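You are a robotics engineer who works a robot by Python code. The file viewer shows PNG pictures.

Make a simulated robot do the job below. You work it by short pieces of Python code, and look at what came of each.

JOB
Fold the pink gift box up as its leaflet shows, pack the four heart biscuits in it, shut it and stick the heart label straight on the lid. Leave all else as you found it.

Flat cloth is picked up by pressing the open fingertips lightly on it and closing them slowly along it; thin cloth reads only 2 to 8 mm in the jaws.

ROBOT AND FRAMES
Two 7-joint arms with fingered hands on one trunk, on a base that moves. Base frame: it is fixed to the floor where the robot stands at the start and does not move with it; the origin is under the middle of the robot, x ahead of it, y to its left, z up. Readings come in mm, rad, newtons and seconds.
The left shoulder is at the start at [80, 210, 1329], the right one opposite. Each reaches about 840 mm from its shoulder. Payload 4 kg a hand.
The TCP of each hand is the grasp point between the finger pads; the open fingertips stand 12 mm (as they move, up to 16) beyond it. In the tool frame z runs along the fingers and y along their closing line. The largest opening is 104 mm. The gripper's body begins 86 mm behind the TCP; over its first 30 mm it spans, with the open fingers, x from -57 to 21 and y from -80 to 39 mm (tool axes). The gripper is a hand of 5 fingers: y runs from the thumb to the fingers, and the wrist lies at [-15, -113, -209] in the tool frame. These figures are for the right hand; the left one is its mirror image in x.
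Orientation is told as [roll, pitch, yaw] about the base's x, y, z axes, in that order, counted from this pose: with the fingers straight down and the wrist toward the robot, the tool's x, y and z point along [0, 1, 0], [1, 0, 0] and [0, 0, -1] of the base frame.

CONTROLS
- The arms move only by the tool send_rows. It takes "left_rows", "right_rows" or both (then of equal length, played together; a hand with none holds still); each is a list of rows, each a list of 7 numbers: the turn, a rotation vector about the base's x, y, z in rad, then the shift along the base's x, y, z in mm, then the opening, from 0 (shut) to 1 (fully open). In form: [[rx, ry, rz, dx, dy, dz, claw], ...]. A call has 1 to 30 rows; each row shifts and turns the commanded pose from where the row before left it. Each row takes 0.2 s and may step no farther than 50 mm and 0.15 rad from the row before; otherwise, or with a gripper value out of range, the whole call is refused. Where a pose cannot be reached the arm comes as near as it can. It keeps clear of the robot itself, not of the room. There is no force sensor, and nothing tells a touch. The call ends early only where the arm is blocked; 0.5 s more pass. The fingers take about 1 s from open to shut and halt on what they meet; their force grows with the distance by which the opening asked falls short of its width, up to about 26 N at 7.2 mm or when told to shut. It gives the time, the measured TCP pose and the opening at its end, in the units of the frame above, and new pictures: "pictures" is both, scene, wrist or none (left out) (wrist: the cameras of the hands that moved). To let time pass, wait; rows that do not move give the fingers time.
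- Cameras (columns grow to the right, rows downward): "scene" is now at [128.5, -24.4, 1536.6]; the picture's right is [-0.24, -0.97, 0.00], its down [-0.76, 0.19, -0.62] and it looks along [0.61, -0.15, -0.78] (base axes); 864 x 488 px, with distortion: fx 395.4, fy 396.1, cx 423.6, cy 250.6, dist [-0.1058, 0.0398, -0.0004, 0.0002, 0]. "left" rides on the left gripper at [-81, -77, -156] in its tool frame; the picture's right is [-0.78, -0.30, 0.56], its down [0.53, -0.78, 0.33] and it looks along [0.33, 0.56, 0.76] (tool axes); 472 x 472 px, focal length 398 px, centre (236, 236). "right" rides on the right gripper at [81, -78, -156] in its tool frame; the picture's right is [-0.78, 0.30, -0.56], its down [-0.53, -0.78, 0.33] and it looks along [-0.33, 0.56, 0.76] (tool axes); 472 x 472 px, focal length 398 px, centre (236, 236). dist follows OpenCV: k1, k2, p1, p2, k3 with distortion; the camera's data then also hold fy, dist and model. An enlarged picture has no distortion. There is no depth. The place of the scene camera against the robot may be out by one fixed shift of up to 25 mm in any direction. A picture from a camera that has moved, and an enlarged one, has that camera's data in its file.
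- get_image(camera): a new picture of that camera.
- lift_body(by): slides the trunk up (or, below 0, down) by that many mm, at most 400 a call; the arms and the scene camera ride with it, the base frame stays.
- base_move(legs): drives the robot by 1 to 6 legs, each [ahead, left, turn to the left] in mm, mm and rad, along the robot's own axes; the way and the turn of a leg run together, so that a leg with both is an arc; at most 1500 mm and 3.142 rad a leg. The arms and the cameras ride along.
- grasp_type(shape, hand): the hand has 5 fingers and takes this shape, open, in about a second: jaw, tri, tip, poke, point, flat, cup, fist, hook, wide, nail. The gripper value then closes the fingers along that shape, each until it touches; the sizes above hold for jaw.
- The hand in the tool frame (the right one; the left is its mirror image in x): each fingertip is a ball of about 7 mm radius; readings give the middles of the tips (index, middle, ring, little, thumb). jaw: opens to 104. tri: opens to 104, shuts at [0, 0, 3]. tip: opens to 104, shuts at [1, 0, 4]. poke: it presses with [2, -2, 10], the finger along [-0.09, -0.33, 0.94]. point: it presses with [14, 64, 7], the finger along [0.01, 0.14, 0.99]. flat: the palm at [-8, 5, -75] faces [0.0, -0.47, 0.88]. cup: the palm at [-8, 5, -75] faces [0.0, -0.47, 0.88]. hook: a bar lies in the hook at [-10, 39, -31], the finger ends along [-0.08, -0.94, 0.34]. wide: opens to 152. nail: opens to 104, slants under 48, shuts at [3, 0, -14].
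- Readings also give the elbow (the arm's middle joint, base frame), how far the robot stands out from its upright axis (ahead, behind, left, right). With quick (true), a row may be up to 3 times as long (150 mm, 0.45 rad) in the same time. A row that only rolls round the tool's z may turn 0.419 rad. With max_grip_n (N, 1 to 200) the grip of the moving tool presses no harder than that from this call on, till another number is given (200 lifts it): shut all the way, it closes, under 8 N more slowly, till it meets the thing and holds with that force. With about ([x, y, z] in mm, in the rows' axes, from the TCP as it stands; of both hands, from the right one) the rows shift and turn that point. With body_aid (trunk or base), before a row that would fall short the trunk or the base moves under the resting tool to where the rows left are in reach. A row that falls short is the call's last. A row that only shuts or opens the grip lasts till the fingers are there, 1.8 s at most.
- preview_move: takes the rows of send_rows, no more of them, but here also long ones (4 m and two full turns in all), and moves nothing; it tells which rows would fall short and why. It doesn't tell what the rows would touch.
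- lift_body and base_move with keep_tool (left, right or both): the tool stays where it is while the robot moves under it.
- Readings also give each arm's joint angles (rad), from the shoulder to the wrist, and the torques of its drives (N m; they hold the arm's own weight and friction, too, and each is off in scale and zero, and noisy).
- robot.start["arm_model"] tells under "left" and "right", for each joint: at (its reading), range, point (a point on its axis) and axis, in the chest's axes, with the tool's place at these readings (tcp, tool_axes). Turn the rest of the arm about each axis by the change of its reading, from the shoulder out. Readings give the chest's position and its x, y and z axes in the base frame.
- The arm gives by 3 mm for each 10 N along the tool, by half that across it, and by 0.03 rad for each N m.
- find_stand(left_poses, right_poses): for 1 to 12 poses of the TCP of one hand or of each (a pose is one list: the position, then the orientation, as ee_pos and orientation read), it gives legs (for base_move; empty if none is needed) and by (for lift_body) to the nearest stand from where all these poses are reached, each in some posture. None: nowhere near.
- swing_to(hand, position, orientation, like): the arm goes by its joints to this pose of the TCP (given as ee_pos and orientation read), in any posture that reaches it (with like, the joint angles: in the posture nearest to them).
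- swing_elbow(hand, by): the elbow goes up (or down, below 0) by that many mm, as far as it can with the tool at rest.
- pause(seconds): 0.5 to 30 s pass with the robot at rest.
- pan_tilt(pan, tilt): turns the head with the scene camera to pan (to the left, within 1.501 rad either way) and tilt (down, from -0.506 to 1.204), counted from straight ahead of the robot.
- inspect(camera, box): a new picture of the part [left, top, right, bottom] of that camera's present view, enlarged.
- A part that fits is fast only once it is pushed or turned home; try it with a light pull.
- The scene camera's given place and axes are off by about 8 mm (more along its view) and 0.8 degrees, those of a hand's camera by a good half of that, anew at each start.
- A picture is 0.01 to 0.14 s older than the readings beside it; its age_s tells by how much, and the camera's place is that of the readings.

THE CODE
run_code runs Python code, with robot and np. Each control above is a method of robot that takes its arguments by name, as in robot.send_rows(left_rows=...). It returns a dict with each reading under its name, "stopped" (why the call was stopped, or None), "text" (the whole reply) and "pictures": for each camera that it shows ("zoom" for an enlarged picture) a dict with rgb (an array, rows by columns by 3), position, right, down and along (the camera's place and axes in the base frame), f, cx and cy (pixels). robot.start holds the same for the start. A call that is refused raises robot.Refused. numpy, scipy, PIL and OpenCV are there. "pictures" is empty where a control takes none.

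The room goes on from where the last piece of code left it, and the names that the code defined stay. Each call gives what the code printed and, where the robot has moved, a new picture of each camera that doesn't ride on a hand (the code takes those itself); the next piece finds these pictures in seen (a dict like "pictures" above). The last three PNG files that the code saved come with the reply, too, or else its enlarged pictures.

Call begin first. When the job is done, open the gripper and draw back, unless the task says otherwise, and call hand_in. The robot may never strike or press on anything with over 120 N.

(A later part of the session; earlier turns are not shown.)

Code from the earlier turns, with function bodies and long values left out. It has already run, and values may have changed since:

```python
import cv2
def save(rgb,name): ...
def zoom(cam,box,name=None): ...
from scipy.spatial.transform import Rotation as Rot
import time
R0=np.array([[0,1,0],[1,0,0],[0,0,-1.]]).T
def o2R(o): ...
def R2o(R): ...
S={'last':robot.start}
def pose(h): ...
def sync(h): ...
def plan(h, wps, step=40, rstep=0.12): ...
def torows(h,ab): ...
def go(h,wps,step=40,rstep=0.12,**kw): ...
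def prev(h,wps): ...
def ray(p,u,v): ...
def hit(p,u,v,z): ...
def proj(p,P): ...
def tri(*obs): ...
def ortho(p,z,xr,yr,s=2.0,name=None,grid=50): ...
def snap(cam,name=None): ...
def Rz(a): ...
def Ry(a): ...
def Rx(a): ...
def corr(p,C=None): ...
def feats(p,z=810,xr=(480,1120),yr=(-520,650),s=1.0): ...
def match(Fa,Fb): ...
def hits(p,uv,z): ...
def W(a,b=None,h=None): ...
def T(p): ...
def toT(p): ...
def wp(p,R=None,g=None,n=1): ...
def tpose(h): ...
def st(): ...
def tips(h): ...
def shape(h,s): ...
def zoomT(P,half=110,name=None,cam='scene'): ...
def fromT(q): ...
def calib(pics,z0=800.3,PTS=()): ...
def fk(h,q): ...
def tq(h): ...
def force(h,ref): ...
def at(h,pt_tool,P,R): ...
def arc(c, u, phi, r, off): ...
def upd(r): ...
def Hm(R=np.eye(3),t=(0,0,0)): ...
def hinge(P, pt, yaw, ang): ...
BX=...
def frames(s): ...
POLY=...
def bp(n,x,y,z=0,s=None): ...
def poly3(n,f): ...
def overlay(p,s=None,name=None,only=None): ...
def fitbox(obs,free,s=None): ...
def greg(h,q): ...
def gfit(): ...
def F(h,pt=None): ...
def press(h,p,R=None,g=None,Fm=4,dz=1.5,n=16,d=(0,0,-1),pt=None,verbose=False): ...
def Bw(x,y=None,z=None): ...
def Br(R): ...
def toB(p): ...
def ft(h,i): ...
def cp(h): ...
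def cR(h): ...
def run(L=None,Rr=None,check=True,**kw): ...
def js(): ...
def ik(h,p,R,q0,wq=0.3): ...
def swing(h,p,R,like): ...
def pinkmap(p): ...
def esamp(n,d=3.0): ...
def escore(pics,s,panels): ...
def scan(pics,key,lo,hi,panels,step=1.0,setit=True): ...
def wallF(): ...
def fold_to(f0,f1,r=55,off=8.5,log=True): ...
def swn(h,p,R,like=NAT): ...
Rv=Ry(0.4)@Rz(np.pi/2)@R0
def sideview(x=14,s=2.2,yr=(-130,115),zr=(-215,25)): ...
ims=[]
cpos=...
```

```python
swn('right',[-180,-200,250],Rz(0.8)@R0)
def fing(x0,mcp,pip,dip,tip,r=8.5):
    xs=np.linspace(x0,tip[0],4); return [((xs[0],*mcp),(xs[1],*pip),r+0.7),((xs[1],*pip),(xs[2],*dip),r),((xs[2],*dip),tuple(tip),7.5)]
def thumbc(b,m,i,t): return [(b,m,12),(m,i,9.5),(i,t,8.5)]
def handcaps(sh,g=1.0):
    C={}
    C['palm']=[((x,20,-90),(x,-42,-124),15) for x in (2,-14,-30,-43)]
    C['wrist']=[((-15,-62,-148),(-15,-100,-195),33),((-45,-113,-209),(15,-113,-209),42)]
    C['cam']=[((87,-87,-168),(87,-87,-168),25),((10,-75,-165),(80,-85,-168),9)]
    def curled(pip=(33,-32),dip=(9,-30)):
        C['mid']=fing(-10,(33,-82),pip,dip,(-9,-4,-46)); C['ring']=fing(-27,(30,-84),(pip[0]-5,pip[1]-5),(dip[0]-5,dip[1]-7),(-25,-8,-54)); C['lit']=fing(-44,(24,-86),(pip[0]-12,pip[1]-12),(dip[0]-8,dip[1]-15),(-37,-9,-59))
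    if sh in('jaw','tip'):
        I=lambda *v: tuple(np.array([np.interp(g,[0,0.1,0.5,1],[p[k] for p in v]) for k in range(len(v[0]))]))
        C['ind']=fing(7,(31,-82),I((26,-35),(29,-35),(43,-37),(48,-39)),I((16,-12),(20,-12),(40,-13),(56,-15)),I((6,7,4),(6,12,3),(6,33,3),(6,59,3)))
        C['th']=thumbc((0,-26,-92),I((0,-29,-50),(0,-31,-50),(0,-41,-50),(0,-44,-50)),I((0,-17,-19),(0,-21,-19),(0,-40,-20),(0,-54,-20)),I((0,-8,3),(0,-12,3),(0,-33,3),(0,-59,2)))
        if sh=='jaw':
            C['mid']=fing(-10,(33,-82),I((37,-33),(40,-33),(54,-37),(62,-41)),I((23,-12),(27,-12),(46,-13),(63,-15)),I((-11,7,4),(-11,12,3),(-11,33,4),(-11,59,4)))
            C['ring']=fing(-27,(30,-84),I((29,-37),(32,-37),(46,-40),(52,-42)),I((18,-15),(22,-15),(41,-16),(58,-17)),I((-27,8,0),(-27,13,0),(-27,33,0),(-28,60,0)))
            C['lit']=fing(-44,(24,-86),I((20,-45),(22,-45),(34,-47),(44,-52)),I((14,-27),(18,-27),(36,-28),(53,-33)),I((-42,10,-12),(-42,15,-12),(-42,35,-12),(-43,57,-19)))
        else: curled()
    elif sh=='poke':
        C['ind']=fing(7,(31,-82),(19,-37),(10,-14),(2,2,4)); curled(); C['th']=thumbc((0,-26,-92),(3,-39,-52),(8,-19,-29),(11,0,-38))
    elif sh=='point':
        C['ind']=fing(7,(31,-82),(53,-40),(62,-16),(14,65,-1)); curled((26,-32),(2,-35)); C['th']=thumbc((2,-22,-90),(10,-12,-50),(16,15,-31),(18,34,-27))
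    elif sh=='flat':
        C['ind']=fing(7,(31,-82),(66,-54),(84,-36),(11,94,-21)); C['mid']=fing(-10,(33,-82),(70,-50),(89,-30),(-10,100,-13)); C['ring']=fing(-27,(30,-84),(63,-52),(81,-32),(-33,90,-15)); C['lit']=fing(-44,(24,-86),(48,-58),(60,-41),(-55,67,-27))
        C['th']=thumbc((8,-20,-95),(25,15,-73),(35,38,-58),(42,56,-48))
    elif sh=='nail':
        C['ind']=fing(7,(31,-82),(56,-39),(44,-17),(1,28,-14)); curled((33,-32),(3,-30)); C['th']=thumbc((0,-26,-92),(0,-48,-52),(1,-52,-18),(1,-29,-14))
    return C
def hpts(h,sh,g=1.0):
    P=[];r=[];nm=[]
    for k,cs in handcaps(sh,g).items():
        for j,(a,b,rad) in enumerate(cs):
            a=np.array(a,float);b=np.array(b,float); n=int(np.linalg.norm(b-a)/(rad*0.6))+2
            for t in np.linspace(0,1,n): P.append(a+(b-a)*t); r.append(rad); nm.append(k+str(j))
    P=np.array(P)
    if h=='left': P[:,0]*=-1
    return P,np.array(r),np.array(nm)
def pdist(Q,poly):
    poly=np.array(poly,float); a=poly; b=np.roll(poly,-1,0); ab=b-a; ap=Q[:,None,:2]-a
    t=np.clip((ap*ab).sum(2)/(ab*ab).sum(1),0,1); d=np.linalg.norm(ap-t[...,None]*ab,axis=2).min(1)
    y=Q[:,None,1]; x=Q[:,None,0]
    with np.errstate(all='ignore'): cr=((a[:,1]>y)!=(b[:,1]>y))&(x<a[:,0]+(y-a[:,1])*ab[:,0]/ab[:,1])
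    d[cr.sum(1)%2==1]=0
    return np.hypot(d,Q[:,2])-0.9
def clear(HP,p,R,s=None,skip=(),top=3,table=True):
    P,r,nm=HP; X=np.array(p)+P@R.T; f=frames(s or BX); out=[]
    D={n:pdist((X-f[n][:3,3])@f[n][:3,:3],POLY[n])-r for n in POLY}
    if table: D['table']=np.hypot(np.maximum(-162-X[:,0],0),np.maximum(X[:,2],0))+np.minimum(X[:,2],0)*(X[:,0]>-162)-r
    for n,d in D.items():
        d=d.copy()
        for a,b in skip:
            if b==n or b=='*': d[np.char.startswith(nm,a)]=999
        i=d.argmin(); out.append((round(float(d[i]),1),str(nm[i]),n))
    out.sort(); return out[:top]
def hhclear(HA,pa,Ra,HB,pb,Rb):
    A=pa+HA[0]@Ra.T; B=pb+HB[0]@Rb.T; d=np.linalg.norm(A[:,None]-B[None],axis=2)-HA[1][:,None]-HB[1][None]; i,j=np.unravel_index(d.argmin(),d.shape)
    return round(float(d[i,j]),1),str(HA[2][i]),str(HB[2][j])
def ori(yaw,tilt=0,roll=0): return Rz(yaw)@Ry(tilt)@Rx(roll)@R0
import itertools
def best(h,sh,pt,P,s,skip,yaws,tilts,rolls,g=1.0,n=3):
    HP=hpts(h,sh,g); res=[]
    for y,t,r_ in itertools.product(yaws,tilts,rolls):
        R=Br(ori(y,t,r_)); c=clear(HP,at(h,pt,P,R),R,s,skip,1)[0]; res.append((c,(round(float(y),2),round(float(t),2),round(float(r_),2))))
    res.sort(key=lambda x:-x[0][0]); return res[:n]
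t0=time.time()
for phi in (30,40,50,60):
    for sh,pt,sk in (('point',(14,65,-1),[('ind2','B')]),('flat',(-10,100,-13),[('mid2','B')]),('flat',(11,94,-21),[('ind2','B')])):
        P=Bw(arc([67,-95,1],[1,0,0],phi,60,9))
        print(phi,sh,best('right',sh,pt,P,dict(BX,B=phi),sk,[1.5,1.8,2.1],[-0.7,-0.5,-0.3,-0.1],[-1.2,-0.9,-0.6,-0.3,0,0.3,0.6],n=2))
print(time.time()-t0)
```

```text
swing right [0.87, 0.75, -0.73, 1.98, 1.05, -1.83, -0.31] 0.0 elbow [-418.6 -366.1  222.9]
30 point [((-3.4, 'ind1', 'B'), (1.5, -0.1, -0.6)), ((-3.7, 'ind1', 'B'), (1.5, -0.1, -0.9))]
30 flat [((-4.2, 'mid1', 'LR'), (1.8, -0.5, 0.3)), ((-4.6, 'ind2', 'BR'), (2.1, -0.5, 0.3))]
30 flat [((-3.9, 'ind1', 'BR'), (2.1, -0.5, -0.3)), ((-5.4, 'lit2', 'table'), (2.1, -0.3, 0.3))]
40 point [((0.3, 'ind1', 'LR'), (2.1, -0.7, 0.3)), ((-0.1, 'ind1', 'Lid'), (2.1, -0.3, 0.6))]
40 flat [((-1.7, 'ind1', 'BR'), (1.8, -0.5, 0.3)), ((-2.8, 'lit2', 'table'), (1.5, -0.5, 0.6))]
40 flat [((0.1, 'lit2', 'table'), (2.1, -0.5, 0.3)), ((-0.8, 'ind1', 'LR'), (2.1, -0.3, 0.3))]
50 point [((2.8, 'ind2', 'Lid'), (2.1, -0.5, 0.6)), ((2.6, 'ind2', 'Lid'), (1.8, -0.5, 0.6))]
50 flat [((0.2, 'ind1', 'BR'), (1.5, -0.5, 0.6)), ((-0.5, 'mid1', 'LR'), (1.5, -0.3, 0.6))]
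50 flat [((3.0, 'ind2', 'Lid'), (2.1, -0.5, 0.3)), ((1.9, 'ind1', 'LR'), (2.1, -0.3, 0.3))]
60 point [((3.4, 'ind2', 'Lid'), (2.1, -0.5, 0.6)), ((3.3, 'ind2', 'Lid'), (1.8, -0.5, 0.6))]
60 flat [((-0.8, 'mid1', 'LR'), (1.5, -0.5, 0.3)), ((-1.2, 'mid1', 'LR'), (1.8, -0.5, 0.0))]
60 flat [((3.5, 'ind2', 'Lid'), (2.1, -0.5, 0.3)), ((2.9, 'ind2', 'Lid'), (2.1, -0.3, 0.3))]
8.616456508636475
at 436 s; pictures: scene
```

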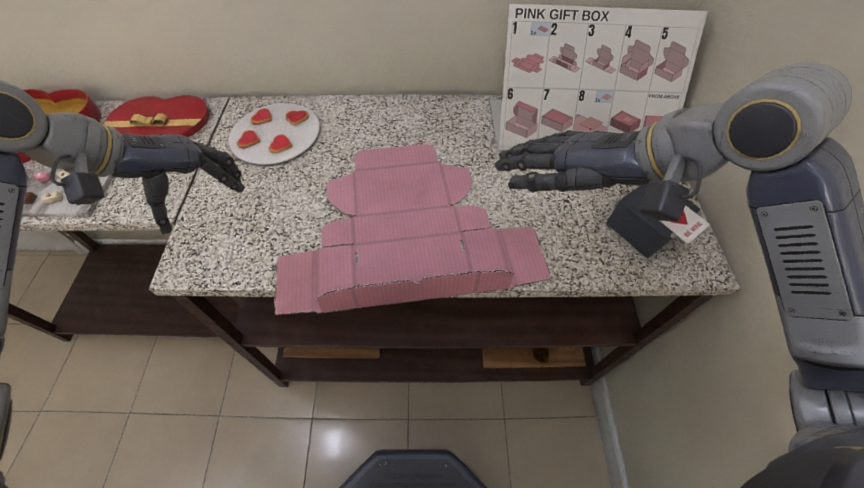

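```python
go('right',[wp([-220,-300,250],Rz(0.6)@R0)])
z=zoomT(Bw(0,0,0),200); print(scan([z],'F',80,110,['F','FL','FR'])); overlay(z,name='a.png')
Rg=Br(Ry(0.05)@R0)
go('left',[wp([-170,120,170],Rz(-0.2)@R0,0.5),wp(Bw(-62,-8,110),Rg,0.5),wp(Bw(-64,-8,40),Rg,0.5,4)]); js()
go('left',[wp(None,None,0.2,2),wp(None,None,0.0,3)],max_grip_n=15); st(); print(toB(tips('left')),F('left'))
snap('left','b.png');
```

```text
(94.0, 0.18)
left [0.173, 0.543, -1.272, 1.597, -0.044, -1.56, 1.234] elbow [-392.1  253.   188. ]
right [1.407, 0.874, -0.958, 2.033, 1.283, -1.71, -0.307] elbow [-513.6 -436.3  247.3]
chest [-611.3   -0.9  449.9] out [506.0, 270.0, 317.0, 504.0]
left T [-173.1  -17.7   42.6] ori [0.004, 0.054, 0.131] gap 7.2 jaw | err [1.2 1.3 2.6] rot err 0.006
right T [-220.4 -300.3  249.3] ori [0.005, -0.003, 0.605] gap 0.0 flat | err [-0.4 -0.3 -0.7] rot err 0.008
t 447.1 stopped None
[[-55.4 -13.2  39. ]
 [-53.5   3.8  39. ]
 [-55.   22.   42.3]
 [-52.8  36.7  55. ]
 [-67.9  -8.1  41.4]] [ 0.  -0.1  0.3]
at 447 s; pictures: scene, a.png, b.png
```

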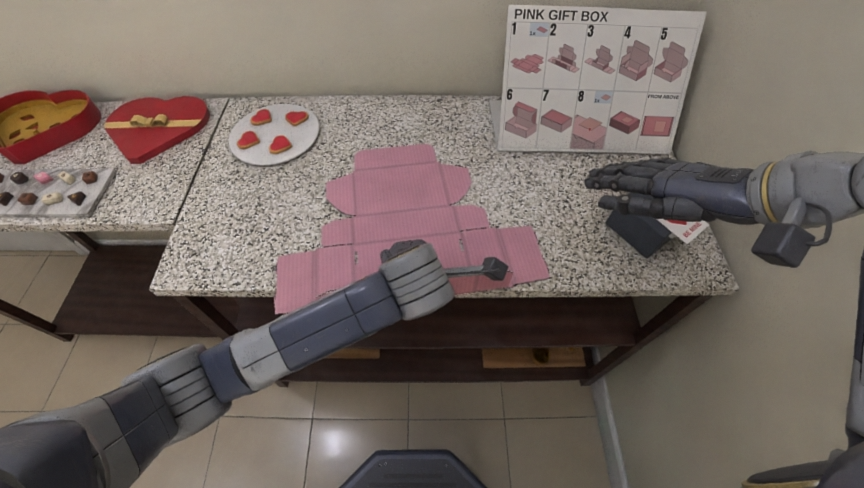

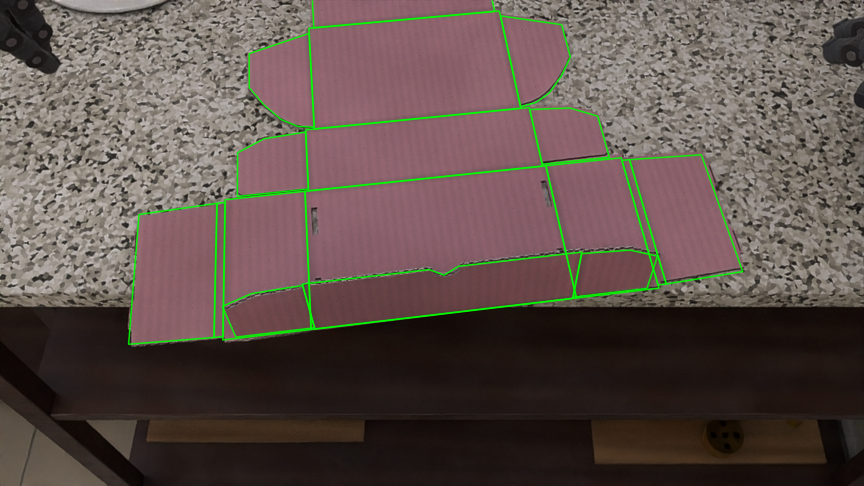

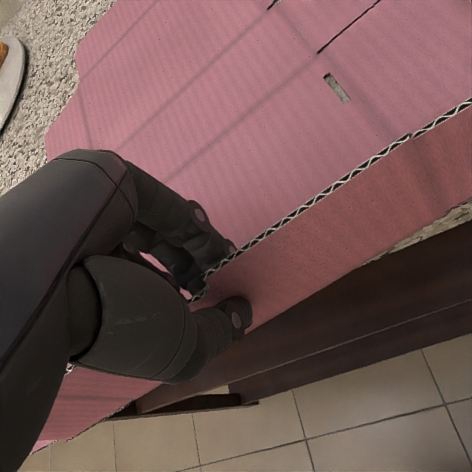

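```python
def carry(h,a1,b1,yaw1,n=30,ft_=0.4,lift=0):
    p0=toB(cp(h)); Rl=Rz(np.radians(BX['yaw'])).T@cR(h); s0=dict(BX); w=[]
    for i in range(1,n+1):
        t=i/n; tt=min(1,t/ft_); BX.update(a=s0['a']+(a1-s0['a'])*tt,b=s0['b']+(b1-s0['b'])*tt,yaw=s0['yaw']+(yaw1-s0['yaw'])*t)
        w.append(wp(Bw(p0)+[0,0,lift*min(1,i,n-i)],Br(Rl)))
    try: go(h,w)
    except RuntimeError:
        BX.update(s0); raise
carry('left',-95,50,-30,n=15,ft_=1)
z=zoomT(Bw(30,0,0),230); overlay(z,name='a.png'); st()
```

```text
left T [-155.8   77.2   42.2] ori [0.006, 0.049, -0.518] gap 4.8 jaw | err [-1.4  2.1  2.2] rot err 0.008
right T [-220.4 -300.1  249.6] ori [0.003, -0.003, 0.605] gap 0.0 flat | err [-0.4 -0.1 -0.4] rot err 0.007
t 450.5 stopped None
at 451 s; pictures: scene, a.png
```

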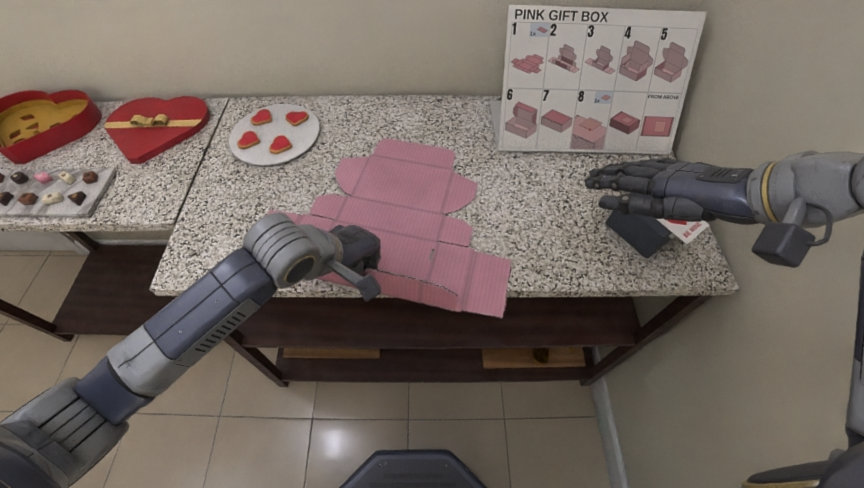

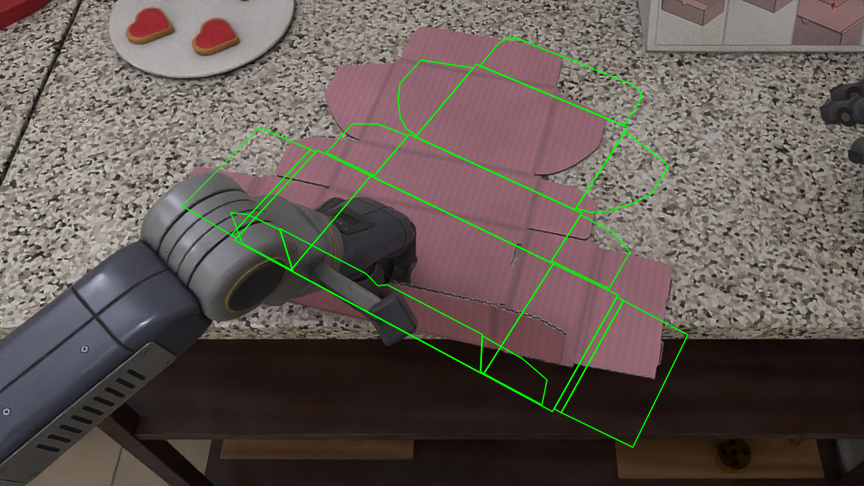

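```python
from scipy.optimize import minimize
def masks(p):
    if 'mk' not in p:
        im=np.asarray(p['rgb']).astype(np.float32); b=cv2.GaussianBlur(im,(0,0),1.0)
        rg=(b[...,0]-b[...,1])/(b[...,0]+b[...,1]+20); bg=(b[...,2]-b[...,1])/(b[...,2]+b[...,1]+20)
        pink=(rg>0.085)&(rg<0.3)&(b[...,0]>50)&(bg>-0.03)
        g=im.mean(2); sd=np.sqrt(np.maximum(cv2.blur(g*g,(9,9))-cv2.blur(g,(9,9))**2,0)); bb=cv2.blur(im,(9,9))
        gran=(~pink)&(sd>9)&(bb[...,0]>bb[...,2]+3)&(bb.mean(2)>70)
        dark=(~pink)&(b.mean(2)<36)&(b[...,0]>b[...,2]+4)
        p['mk']=pink.astype(np.float32)-(gran|dark).astype(np.float32)
    return p['mk']
def sil(p,s):
    f=frames(s); m=np.zeros(p['rgb'].shape[:2],np.uint8)
    for n in POLY:
        P=poly3(n,f)
        if ((P-p['position'])@p['along']).min()<20: continue
        cv2.fillPoly(m,[np.round(proj(p,P)*16).astype(np.int32)],255,cv2.LINE_AA,4)
    return m
def silfit(pics,keys,scales=None,tries=3):
    scales=np.array(scales or [8]*len(keys),float); x0=np.array([BX[k] for k in keys],float)
    def cost(x):
        s=dict(BX,**dict(zip(keys,x))); return -sum(float((sil(p,s)*masks(p)).sum()) for p in pics)/255
    for t in range(tries):
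        r=minimize(cost,x0,method='Nelder-Mead',options=dict(initial_simplex=np.vstack([x0,x0+np.diag(scales)*(1 if t%2==0 else -1)/(1+t)]),xatol=0.1,fatol=1,maxfev=120*len(keys))); x0=r.x
    BX.update({k:round(float(v),1) for k,v in zip(keys,x0)}); print({k:BX[k] for k in keys})
silfit([z],['a','b','yaw'])
go('left',[wp(None,None,0.0,2)],max_grip_n=26)
carry('left',-92,55,-60,n=18,ft_=1); print(F('left'))
z=zoomT(Bw(30,0,0),230); silfit([z],['a','b','yaw']); overlay(z,name='a.png'); st()
```

```text
{'a': -90.9, 'b': 66.0, 'yaw': -14.1}
[ 0.7 -0.1  1.7]
{'a': -89.6, 'b': 61.9, 'yaw': -52.0}
left T [-130.7  107.7   41.7] ori [0.006, 0.052, -1.32] gap 1.7 jaw | err [-1.   0.8  1.7] rot err 0.008
right T [-220.2 -300.   249.6] ori [0.003, -0.003, 0.605] gap 0.0 flat | err [-0.2 -0.  -0.4] rot err 0.007
t 455.1 stopped None
at 455 s; pictures: scene, a.png
```

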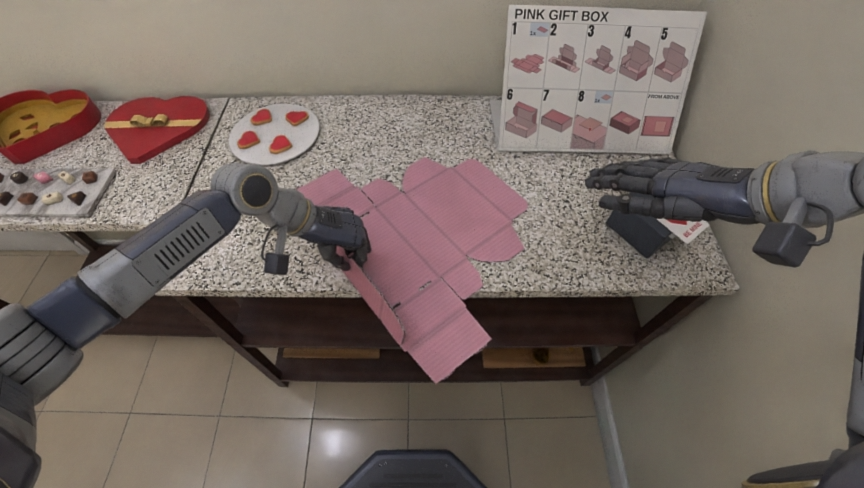

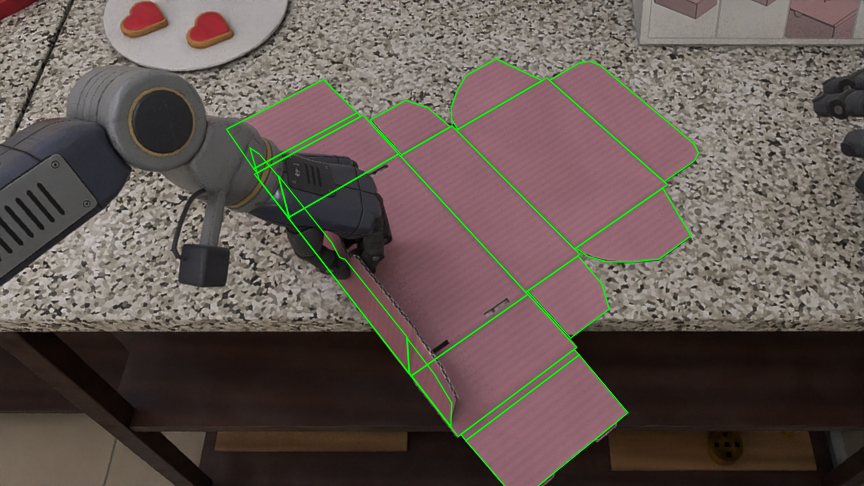

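```python
carry('left',-98,58,-90,n=18,ft_=1); print(F('left'))
z=zoomT(Bw(30,0,0),260); silfit([z],['a','b','yaw']); overlay(z,name='a.png'); st(); js()
```

```text
[0.4 0.7 3.3]
{'a': -102.5, 'b': 59.0, 'yaw': -93.8}
left T [-101.8  121.1   41.7] ori [0.003, 0.049, -1.98] gap 2.5 jaw | err [0.1 2.9 1.7] rot err 0.008
right T [-220.3 -300.   249.6] ori [0.003, -0.003, 0.605] gap 0.0 flat | err [-0.3  0.  -0.4] rot err 0.007
t 459.3 stopped None
left [0.483, 1.063, -1.389, 0.913, 1.663, -1.414, -1.66] elbow [-313.7  351.2  300.1]
right [1.408, 0.876, -0.956, 2.033, 1.286, -1.712, -0.307] elbow [-514.4 -433.7  247.6]
chest [-610.4   -1.   448.9] out [617.0, 270.0, 421.0, 504.0]
at 459 s; pictures: scene, a.png
```

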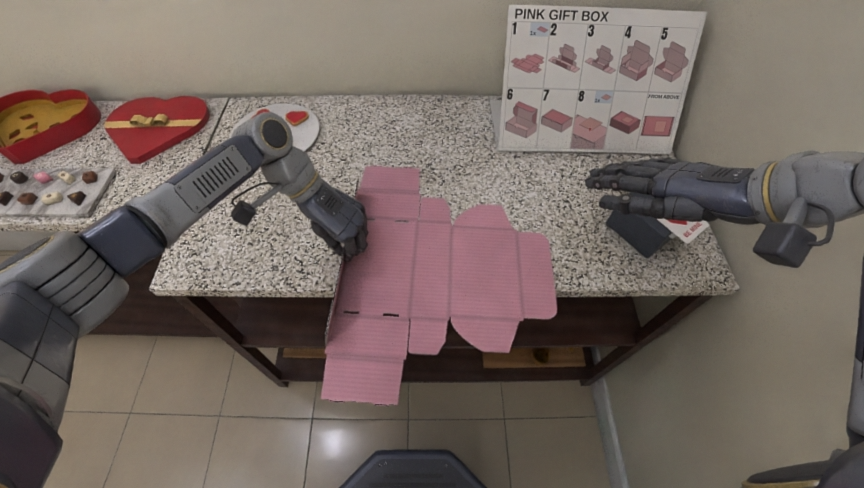

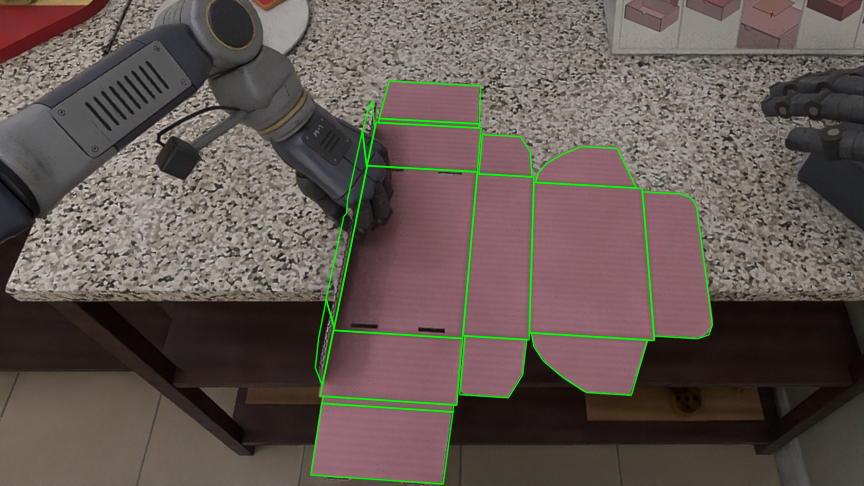

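```python
go('left',[wp(None,None,0.3,2),wp(None,None,0.7,2)]); go('left',[wp(cp('left')+[0,0,75])])
upd(robot.lift_body(by=-50,keep_tool='both')); sync('left'); sync('right')
Rg=Br(ori(0,0.07))
go('left',[wp(Bw(-69,-22,110),Rg,1.0),wp(None,None,1.0,2)])
z=zoomT(Bw(30,0,0),260); silfit([z],['a','b','yaw','F'],[3,3,2,5]); overlay(z,name='a.png')
Rg=Br(ori(0,0.07)); HL=hpts('left','jaw',1); HR=hpts('right','point'); PL=Bw(-69,-22,13)
print([ (B,clear(HL,PL,Rg,dict(BX,B=B),[('ind2','base'),('mid2','base'),('ring2','base'),('ind2','table'),('mid2','table'),('ring2','table')],2)) for B in (0,130,140)])
ix=np.array([14,65,-1.])
def bpose(phi,r=56,y=-92):
    R=Br(ori(np.interp(phi,[0,60,130],[2.45,2.6,2.7]),np.interp(phi,[0,40,90,130],[-1.25,-1.1,-0.8,-0.55])))
    return at('right',ix,Bw(arc([67,y,1],[1,0,0],phi,r,9)),R),R
for phi in (-8,0,15,30,45,60,90,110,130):
    p,R=bpose(phi); q,e,el=ik('right',p,R,[0.3,0.3,-0.3,1.2,0.3,-0.3,-0.3])
    print(phi,clear(HR,p,R,dict(BX,B=max(phi,0)),[('ind2','B'),('ind2','BR'),('ind2','Lid')],2),hhclear(HR,p,R,HL,PL,Rg)[0],q.round(1).tolist(),round(e,1),el)
```

```text
{'a': -102.4, 'b': 59.3, 'yaw': -93.9, 'F': 94.5}
[(0, [(6.6, 'th2', 'table'), (13.3, 'mid1', 'base')]), (130, [(3.0, 'wrist0', 'Tk'), (3.6, 'palm0', 'Lid')]), (140, [(-28.7, 'wrist0', 'Tk'), (-15.1, 'palm1', 'Lid')])]
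-8 [(5.3, 'ind1', 'B'), (5.5, 'ind1', 'LR')] 132.9 [0.4, -0.0, -0.2, 0.7, 2.1, -1.5, -2.5] 0.0 [-554.7 -203.9   99.6]
0 [(-2.3, 'ind1', 'B'), (-2.2, 'ind1', 'LR')] 133.6 [0.5, -0.0, -0.2, 0.8, 2.1, -1.5, -2.5] 0.0 [-560.8 -199.9  100.2]
15 [(0.4, 'ind1', 'B'), (0.4, 'ind1', 'LR')] 133.3 [0.6, -0.1, -0.2, 0.9, 2.0, -1.5, -2.4] 0.0 [-574.1 -187.4  102.3]
30 [(3.2, 'ind1', 'B'), (3.2, 'ind1', 'LR')] 130.7 [0.6, -0.1, -0.2, 1.1, 1.9, -1.5, -2.2] 0.0 [-583.4 -179.4  104.4]
45 [(5.8, 'ind1', 'B'), (5.9, 'ind1', 'LR')] 124.7 [0.6, -0.2, -0.2, 1.2, 1.8, -1.4, -2.1] 0.0 [-591.7 -175.2  106.4]
60 [(7.5, 'ind2', 'LR'), (8.1, 'ind1', 'B')] 117.0 [0.5, -0.2, -0.2, 1.4, 1.7, -1.4, -2.0] 0.0 [-599.4 -174.4  108.1]
90 [(9.3, 'ind2', 'LR'), (12.0, 'ind1', 'B')] 97.1 [0.4, -0.2, -0.1, 1.6, 1.5, -1.2, -1.7] 0.0 [-610.4 -180.5  110.1]
110 [(9.3, 'ind2', 'LR'), (13.8, 'ind1', 'B')] 81.6 [0.3, -0.2, -0.2, 1.7, 1.3, -1.2, -1.5] 0.0 [-608.1 -189.3  108.8]
130 [(9.4, 'ind2', 'LR'), (14.8, 'ind1', 'B')] 67.9 [0.3, -0.2, -0.2, 1.7, 1.1, -1.2, -1.4] 0.0 [-597.7 -197.8  105.8]
at 466 s; pictures: scene, a.png
```

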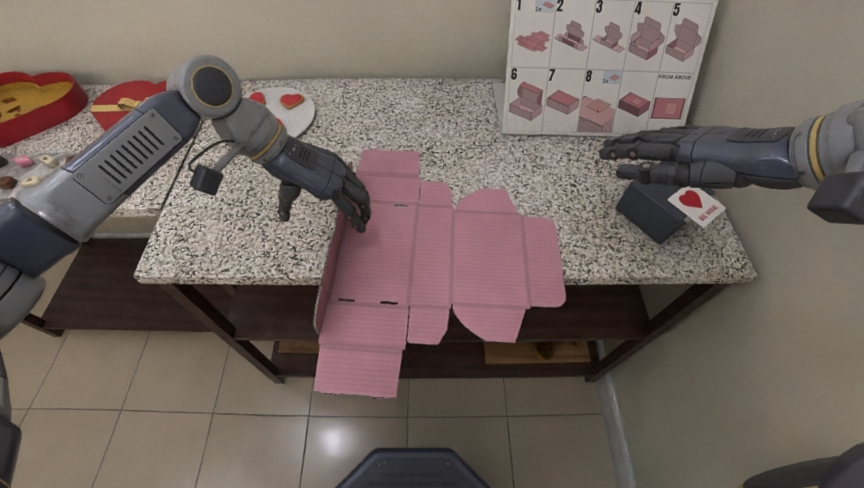

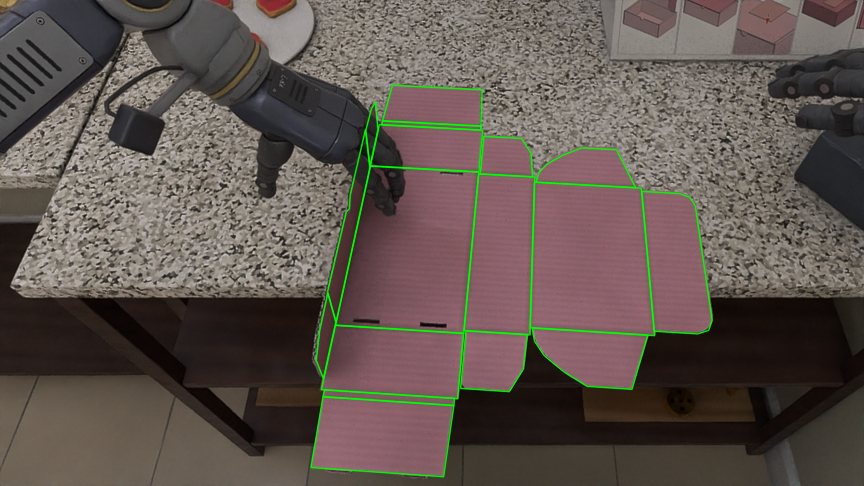

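```python
go('left',[wp(Bw(-64,-22,30),Rg,1.0)])
pl=press('left',Bw(-64,-22,20),Fm=17,dz=2.5,pt=1); print(toB(tips('left')))
go('right',[wp([-260,-280,180],ori(0.8,-0.3))]); shape('right','point'); ix=ft('right',0); print(ix)
p,R=bpose(-14); d=R@np.array([0.07,0.42,0.9]); d[2]=0; d/=np.linalg.norm(d)
go('right',[wp(p-d*150+[0,0,90],ori(0.8,-0.8))]); js()
go('right',[wp(p-d*130,R)]); js(); st()
```

```text
press left cmd [-120.   124.6    7.5] at [-119.6  124.    15.3] F [ 0.1  6.3 17.8] f0 [-0.1  0.6  0.7]
[[  -4.1  -28.1    9.9]
 [  -4.5  -11.7    9.2]
 [  -3.5    4.8   12.5]
 [  -5.4   21.    32.8]
 [-123.6  -22.1   16.5]]
[13.9 66.4 -2.5]
left [0.702, 1.025, -1.443, 1.225, 1.593, -1.258, -1.251] elbow [-353.4  389.   242.5]
right [1.471, -0.351, -0.244, 1.667, 1.236, -1.96, -1.897] elbow [-552.6  -87.7  124. ]
chest [-614.4    0.2  399.3] out [562.0, 270.0, 466.0, 421.0]
left [0.702, 1.023, -1.443, 1.225, 1.592, -1.255, -1.251] elbow [-355.   390.5  241.7]
right [1.316, -0.01, -0.304, 0.667, 1.574, -1.972, -2.445] elbow [-548.3 -188.5  101.2]
chest [-614.2   -0.4  399.5] out [563.0, 270.0, 465.0, 416.0]
left T [-120.2  123.5   16.7] ori [0.008, 0.03, -1.639] gap 94.8 jaw | err [-0.2 -1.2  9.2] rot err 0.041
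right T [-287.6 -178.1  -85.5] ori [-0.006, -1.244, 0.819] gap 0.0 point | err [ 0.1 -1.4 -0.4] rot err 0.007
t 478.8 stopped None
at 479 s; pictures: scene
```

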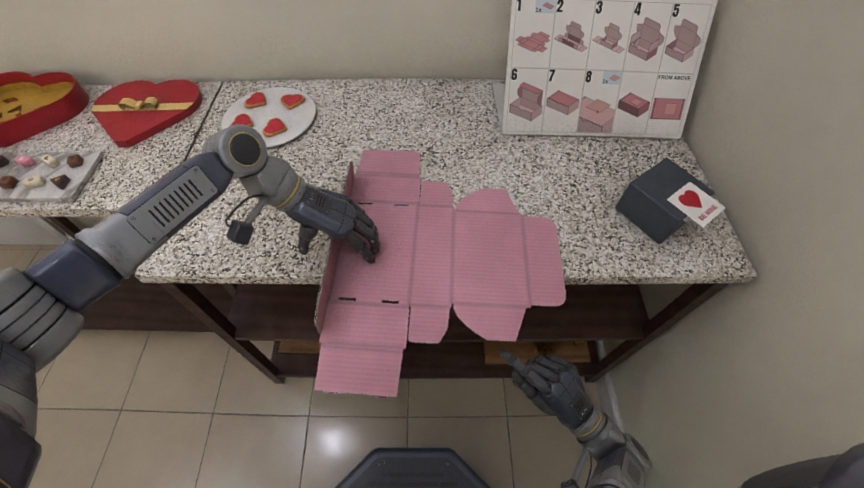

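```python
go('right',[wp(p,R)],step=25); print(toB(tips('right'))[0],F('right',0))
def foldB(fs):
    for f in fs:
        go('right',[wp(*bpose(f),None,2)]); t=toB(tips('right'))[0]-[67,0,1]; fr=F('right',0)@Rz(np.radians(BX['yaw']))
        print('%.0f real %.0f M %.2f'%(f,np.degrees(np.arctan2(t[2],t[0])+np.arcsin(9/np.hypot(t[0],t[2]))),(t[2]*fr[0]-t[0]*fr[2])*1e-3),fr,t)
foldB([-2,8,18,28,38,48])
BX['B']=42; z=zoomT(Bw(60,0,50),230); silfit([z],['a','b','yaw','B','Lid'],[3,3,2,6,6]); overlay(z,name='a.png'); js()
```

```text
[117.5 -89.4 -26. ] [0.6 0.4 0.5]
-2 real -8 M -0.00 [-0.3  0.5  0.1] [ 53.2 -89.  -16.3]
8 real 1 M 0.10 [ 0.9 -1.2 -2. ] [ 54.9 -91.3  -7.9]
18 real 11 M 0.19 [ 0.9 -2.1 -3.5] [ 53.4 -91.    1. ]
28 real 20 M 0.30 [ 2.2 -2.6 -5.3] [ 53.4 -91.3   9.9]
38 real 28 M 0.30 [ 1.5 -1.9 -5.4] [ 50.2 -92.2  16.9]
48 real 41 M 0.33 [ 2.3 -0.8 -5.9] [ 45.  -92.   26.9]
{'a': -102.0, 'b': 58.9, 'yaw': -93.4, 'B': 41.8, 'Lid': -0.4}
left [0.703, 1.025, -1.443, 1.229, 1.593, -1.257, -1.25] elbow [-353.1  391.4  241.3]
right [1.058, -0.197, -0.525, 1.241, 1.641, -1.492, -2.093] elbow [-581.9 -150.2  108.4]
chest [-613.2    0.5  399.5] out [563.0, 270.0, 466.0, 336.0]
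at 488 s; pictures: scene, a.png
```

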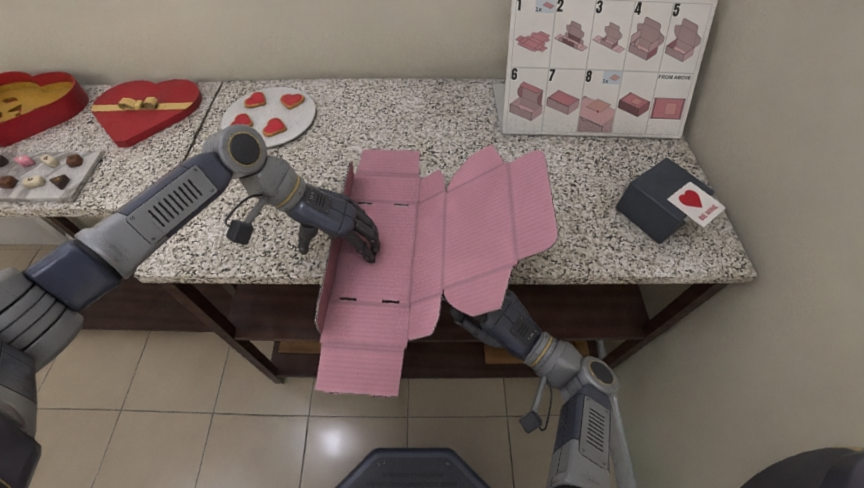

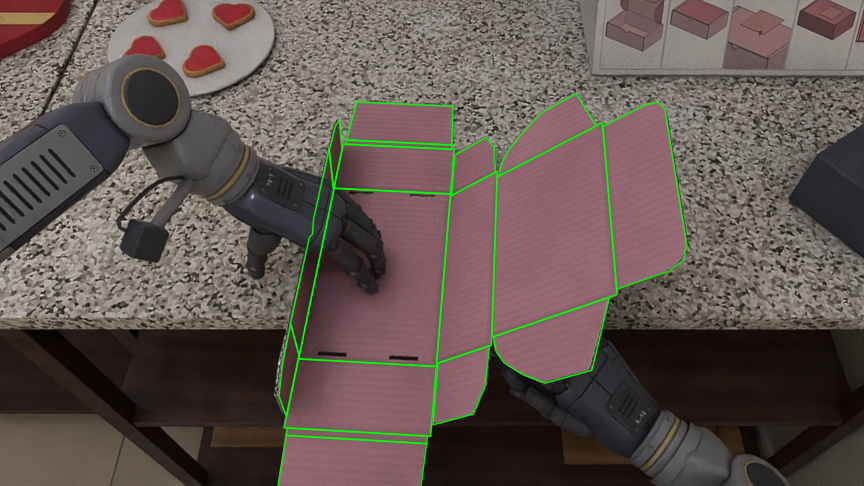

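```python
foldB([58,68,78,88,98,106])
BX['B']=100; z=zoomT(Bw(40,0,100),230); silfit([z],['a','b','yaw','B','Lid'],[2,2,1,6,6]); overlay(z,name='a.png')
go('right',[wp(*bpose(f)) for f in (95,85,75,65,55)])
BX['B']=68; z=zoomT(Bw(40,0,100),230); silfit([z],['B','Lid'],[6,6]); overlay(z,name='b.png'); js()
```

```text
58 real 54 M 0.30 [ 4.2 -1.1 -4. ] [ 37.  -91.1  35.1]
68 real 62 M 0.32 [ 4.7 -1.8 -4.3] [ 31.3 -90.9  39.6]
78 real 73 M 0.25 [ 3.7  0.2 -3.2] [ 23.6 -89.8  47. ]
88 real 86 M 0.21 [ 3.4  0.5 -1.6] [ 12.5 -91.9  56.5]
98 real 95 M 0.19 [3.5 0.7 1.5] [  3.9 -94.1  55.6]
106 real 105 M 0.20 [3.7 0.8 2.2] [ -4.9 -94.   52.1]
{'a': -101.9, 'b': 59.2, 'yaw': -93.6, 'B': 106.9, 'Lid': -1.6}
{'B': 72.7, 'Lid': -2.5}
left [0.702, 1.025, -1.443, 1.227, 1.592, -1.255, -1.25] elbow [-353.4  387.6  241.1]
right [1.014, -0.208, -0.503, 1.316, 1.597, -1.471, -2.023] elbow [-585.  -151.4  109. ]
chest [-613.9    1.   398.3] out [563.0, 270.0, 466.0, 334.0]
at 499 s; pictures: scene, a.png, b.png
```

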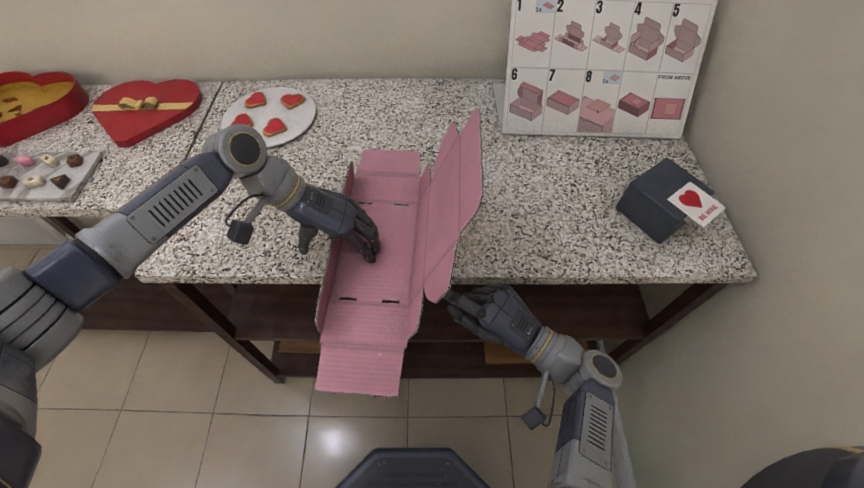

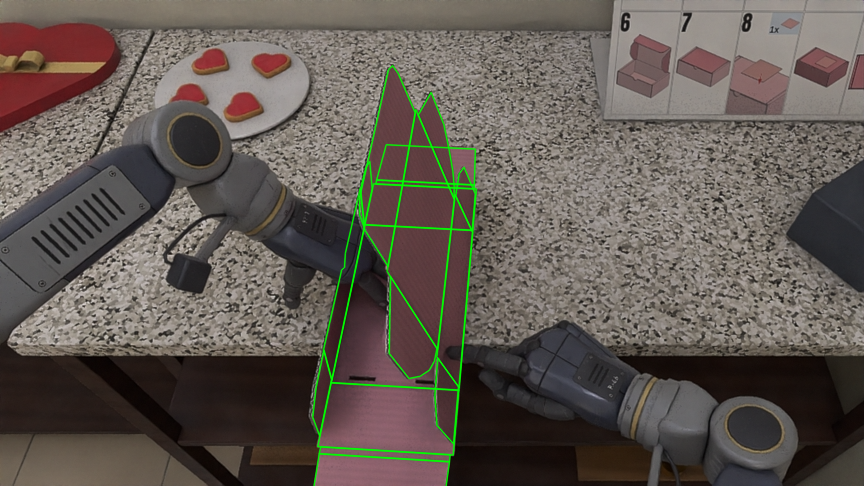

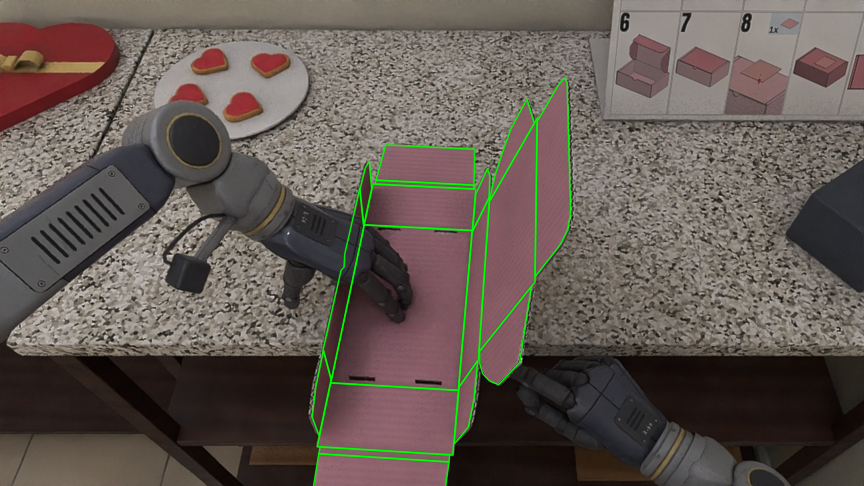

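```python
Rg=Br(ori(0,0.05))
print([ (B,clear(HL,Bw(-85,-22,13),Rg,dict(BX,B=B),[('ind2','base'),('mid2','base'),('ring2','base'),('ind2','table'),('mid2','table'),('ring2','table')],3)) for B in (133,138)])
go('left',[wp(Bw(-64,-22,24),Rg),wp(Bw(-85,-22,24),Rg)])
pl=press('left',Bw(-85,-22,19),Fm=15,dz=2.5,pt=1); print(toB(tips('left')))
go('right',[wp(*bpose(f)) for f in (65,75,85,95,105)])
foldB([115,123,131])
BX['B']=130; z=zoomT(Bw(0,0,100),230); silfit([z],['B','Lid'],[4,4]); overlay(z,name='a.png')
go('right',[wp(*bpose(f)) for f in (122,112,100,90,80,70)])
BX['B']=88; z=zoomT(Bw(40,0,100),230); silfit([z],['B','Lid'],[4,4]); overlay(z,name='b.png')
```

```text
[(133, [(5.5, 'th2', 'table'), (7.8, 'lit0', 'F'), (12.5, 'palm1', 'Lid')]), (138, [(-8.3, 'wrist0', 'Tk'), (-1.5, 'palm1', 'Lid'), (5.5, 'th2', 'table')])]
press left cmd [-118.5  145.4    6.5] at [-119.8  142.9   16.1] F [ 0.1  5.8 18.5] f0 [0.  0.3 0.2]
[[ -22.9  -29.7   12. ]
 [ -24.5  -13.4   11.7]
 [ -22.4    3.3   14.6]
 [ -24.7   19.4   34.8]
 [-142.6  -23.6   16.1]]
115 real 116 M 0.18 [3.7 0.1 0.1] [-13.7 -92.4  48.6]
123 real 124 M 0.26 [4.7 0.1 1.5] [-22.1 -91.9  49. ]
131 real 131 M 0.26 [ 4.2 -0.2  2.4] [-28.8 -92.1  46.8]
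{'B': 132.3, 'Lid': -0.1}
{'B': 98.0, 'Lid': -2.4}
at 514 s; pictures: scene, a.png, b.png
```

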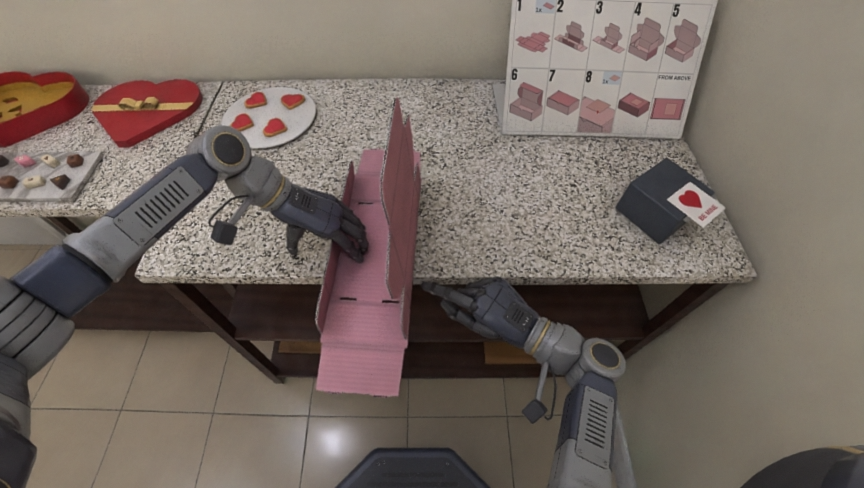

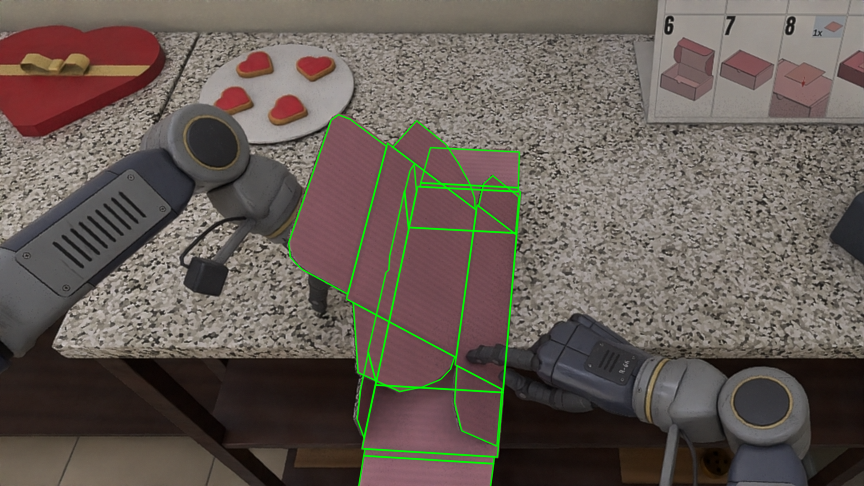

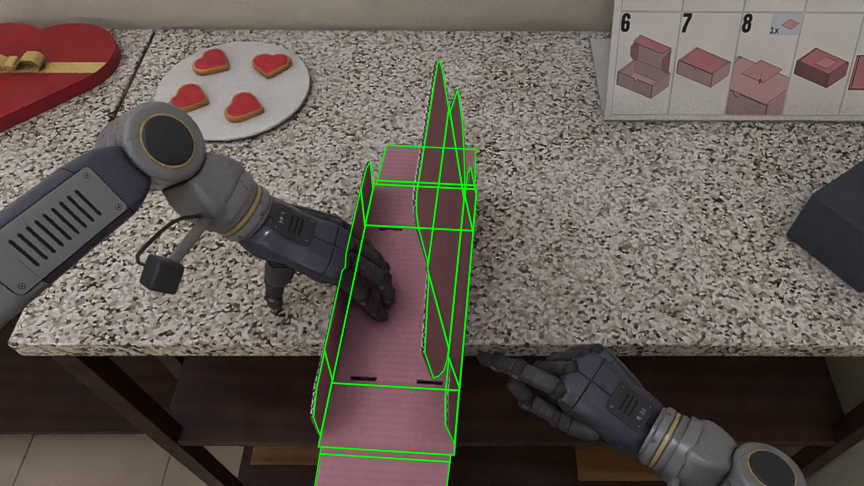

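```python
p0,R0_=bpose(70); go('right',[wp([-290,-200,120],ori(0.6,-0.5))]); js()
go('left',[wp(Bw(-85,-22,26),Rg),wp(Bw(-80,30,26),Rg)])
pl=press('left',Bw(-80,30,19),Fm=15,dz=2.5,pt=1)
def wristcost(h,p,R):
    sg=1 if h=='left' else -1; w=p+R@[15*sg,-113,-209]; c=T(S['last']['chest position']); sh=c+[77,210*sg,0]
    d=np.linalg.norm(w-sh); rad=np.hypot(w[0]-c[0],w[1]-c[1])
    return max(0,d-560)+max(0,270-d)+max(0,250-rad)+0.3*max(0,-sg*(w[1]-c[1])-30)
def dp(h,sh,pt,steps,skip,grid,g=1.0,other=None,want=12,smooth=6,pref=None,verbose=True):
    HP=hpts(h,sh,g); G=np.array(list(itertools.product(*grid))); Rs=[ori(*x) for x in G]; C=[];INFO=[]
    Q=Rot.from_matrix(Rs).as_quat(); D=2*np.arccos(np.clip(abs(Q@Q.T),0,1))
    for P,s in steps:
        c=[];inf=[]
        for R in Rs:
            p=at(h,pt,P,R); wc=wristcost(h,p,R)
            if wc>60: c.append(1e4); inf.append(None); continue
            cl=clear(HP,p,R,s,skip,4); hh=hhclear(HP,p,R,*other) if other else (99,)
            c.append(sum(max(0,want-x[0])**2 for x in cl)/10+max(0,25-hh[0])**2/10+wc); inf.append((cl[:2],hh[0],round(wc)))
        c=np.array(c)
        if pref is not None: c=c+2*((G-pref)**2).sum(1)
        C.append(c); INFO.append(inf)
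    V=C[0]; back=[]
    for c in C[1:]:
        M=V[:,None]+smooth*D**2+smooth*0.3*D; back.append(M.argmin(0)); V=M.min(0)+c
    i=V.argmin(); idx=[i]
    for b in back[::-1]: i=b[i]; idx.append(i)
    idx=idx[::-1]
    if verbose:
        for k,i in enumerate(idx): print(k,G[i].round(2).tolist(),INFO[k][i])
    return [G[i] for i in idx]
def other(h,sh,g=1.0): return (hpts(h,sh,g),*tpose(h))
def earP(n,psi,t=46,s=34,off=9):
    sg=np.sign(POLY[n][2][1]); return bp(n,t,sg*s,-off,dict(BX,**{n:psi}))
ix=ft('right',0); psis=[-5,25,50,75,100,132]
t0=time.time()
gB=dp('right','point',ix,[(earP('BR',ps),dict(BX,BR=max(ps,0))) for ps in psis],[('ind2','BR')],([-0.2,0.1,0.4,0.7,1.0],[-0.7,-0.45,-0.2,0.05],[-0.3,0,0.3]),other=other('left','jaw'))
gF=dp('right','point',ix,[(earP('FR',ps),dict(BX,BR=94,FR=max(ps,0))) for ps in psis],[('ind2','FR')],([-0.6,-0.3,0,0.3,0.6],[-0.45,-0.2,0.05,0.3],[-0.6,-0.3,0,0.3]),other=other('left','jaw'))
print(time.time()-t0)
```

```text
left [0.745, 1.019, -1.438, 1.204, 1.621, -1.279, -1.314] elbow [-362.8  397.9  240.3]
right [1.058, -0.387, -0.096, 2.3, 1.124, -1.717, -1.258] elbow [-599.5  -95.3  129.4]
chest [-614.8   -0.7  398.8] out [562.0, 270.0, 472.0, 385.0]
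press left cmd [-66.9 137.2   6.5] at [-67.9 136.2  14.3] F [-0.8  6.7 18.2] f0 [0.1 0.7 1.3]
0 [1.0, -0.7, -0.3] ([(13.6, 'ind1', 'BR'), (29.6, 'ind2', 'SR')], 182.3, 0)
1 [1.0, -0.7, -0.3] ([(12.0, 'ind1', 'BR'), (24.5, 'th2', 'SR')], 172.0, 0)
2 [1.0, -0.7, -0.3] ([(12.1, 'ind1', 'BR'), (12.3, 'th1', 'SR')], 157.1, 0)
3 [1.0, -0.7, -0.3] ([(8.2, 'th1', 'SR'), (9.8, 'ind1', 'BR')], 138.2, 0)
4 [0.7, -0.7, 0.0] ([(4.3, 'ind1', 'BR'), (8.0, 'th1', 'SR')], 117.6, 0)
5 [1.0, -0.7, -0.3] ([(-3.4, 'ind0', 'B'), (-3.4, 'ind0', 'BR')], 96.6, 0)
0 [0.6, 0.05, 0.0] ([(1.2, 'ind1', 'FR'), (22.7, 'palm3', 'LR')], 132.7, 1)
1 [0.6, 0.3, 0.0] ([(-0.9, 'ind1', 'FR'), (6.0, 'palm3', 'LR')], 128.5, 2)
2 [0.6, 0.3, -0.3] ([(2.3, 'ind1', 'FR'), (21.4, 'lit1', 'LR')], 131.3, 12)
3 [0.6, 0.3, -0.3] ([(-0.0, 'ind1', 'FR'), (8.5, 'lit1', 'LR')], 128.9, 8)
4 [0.3, 0.05, -0.3] ([(0.4, 'ind1', 'FR'), (6.0, 'palm3', 'LR')], 110.9, 12)
5 [0.6, 0.05, -0.6] ([(-1.1, 'ind1', 'FR'), (15.8, 'lit1', 'LR')], 86.4, 13)
6.276026964187622
at 524 s; pictures: scene
```

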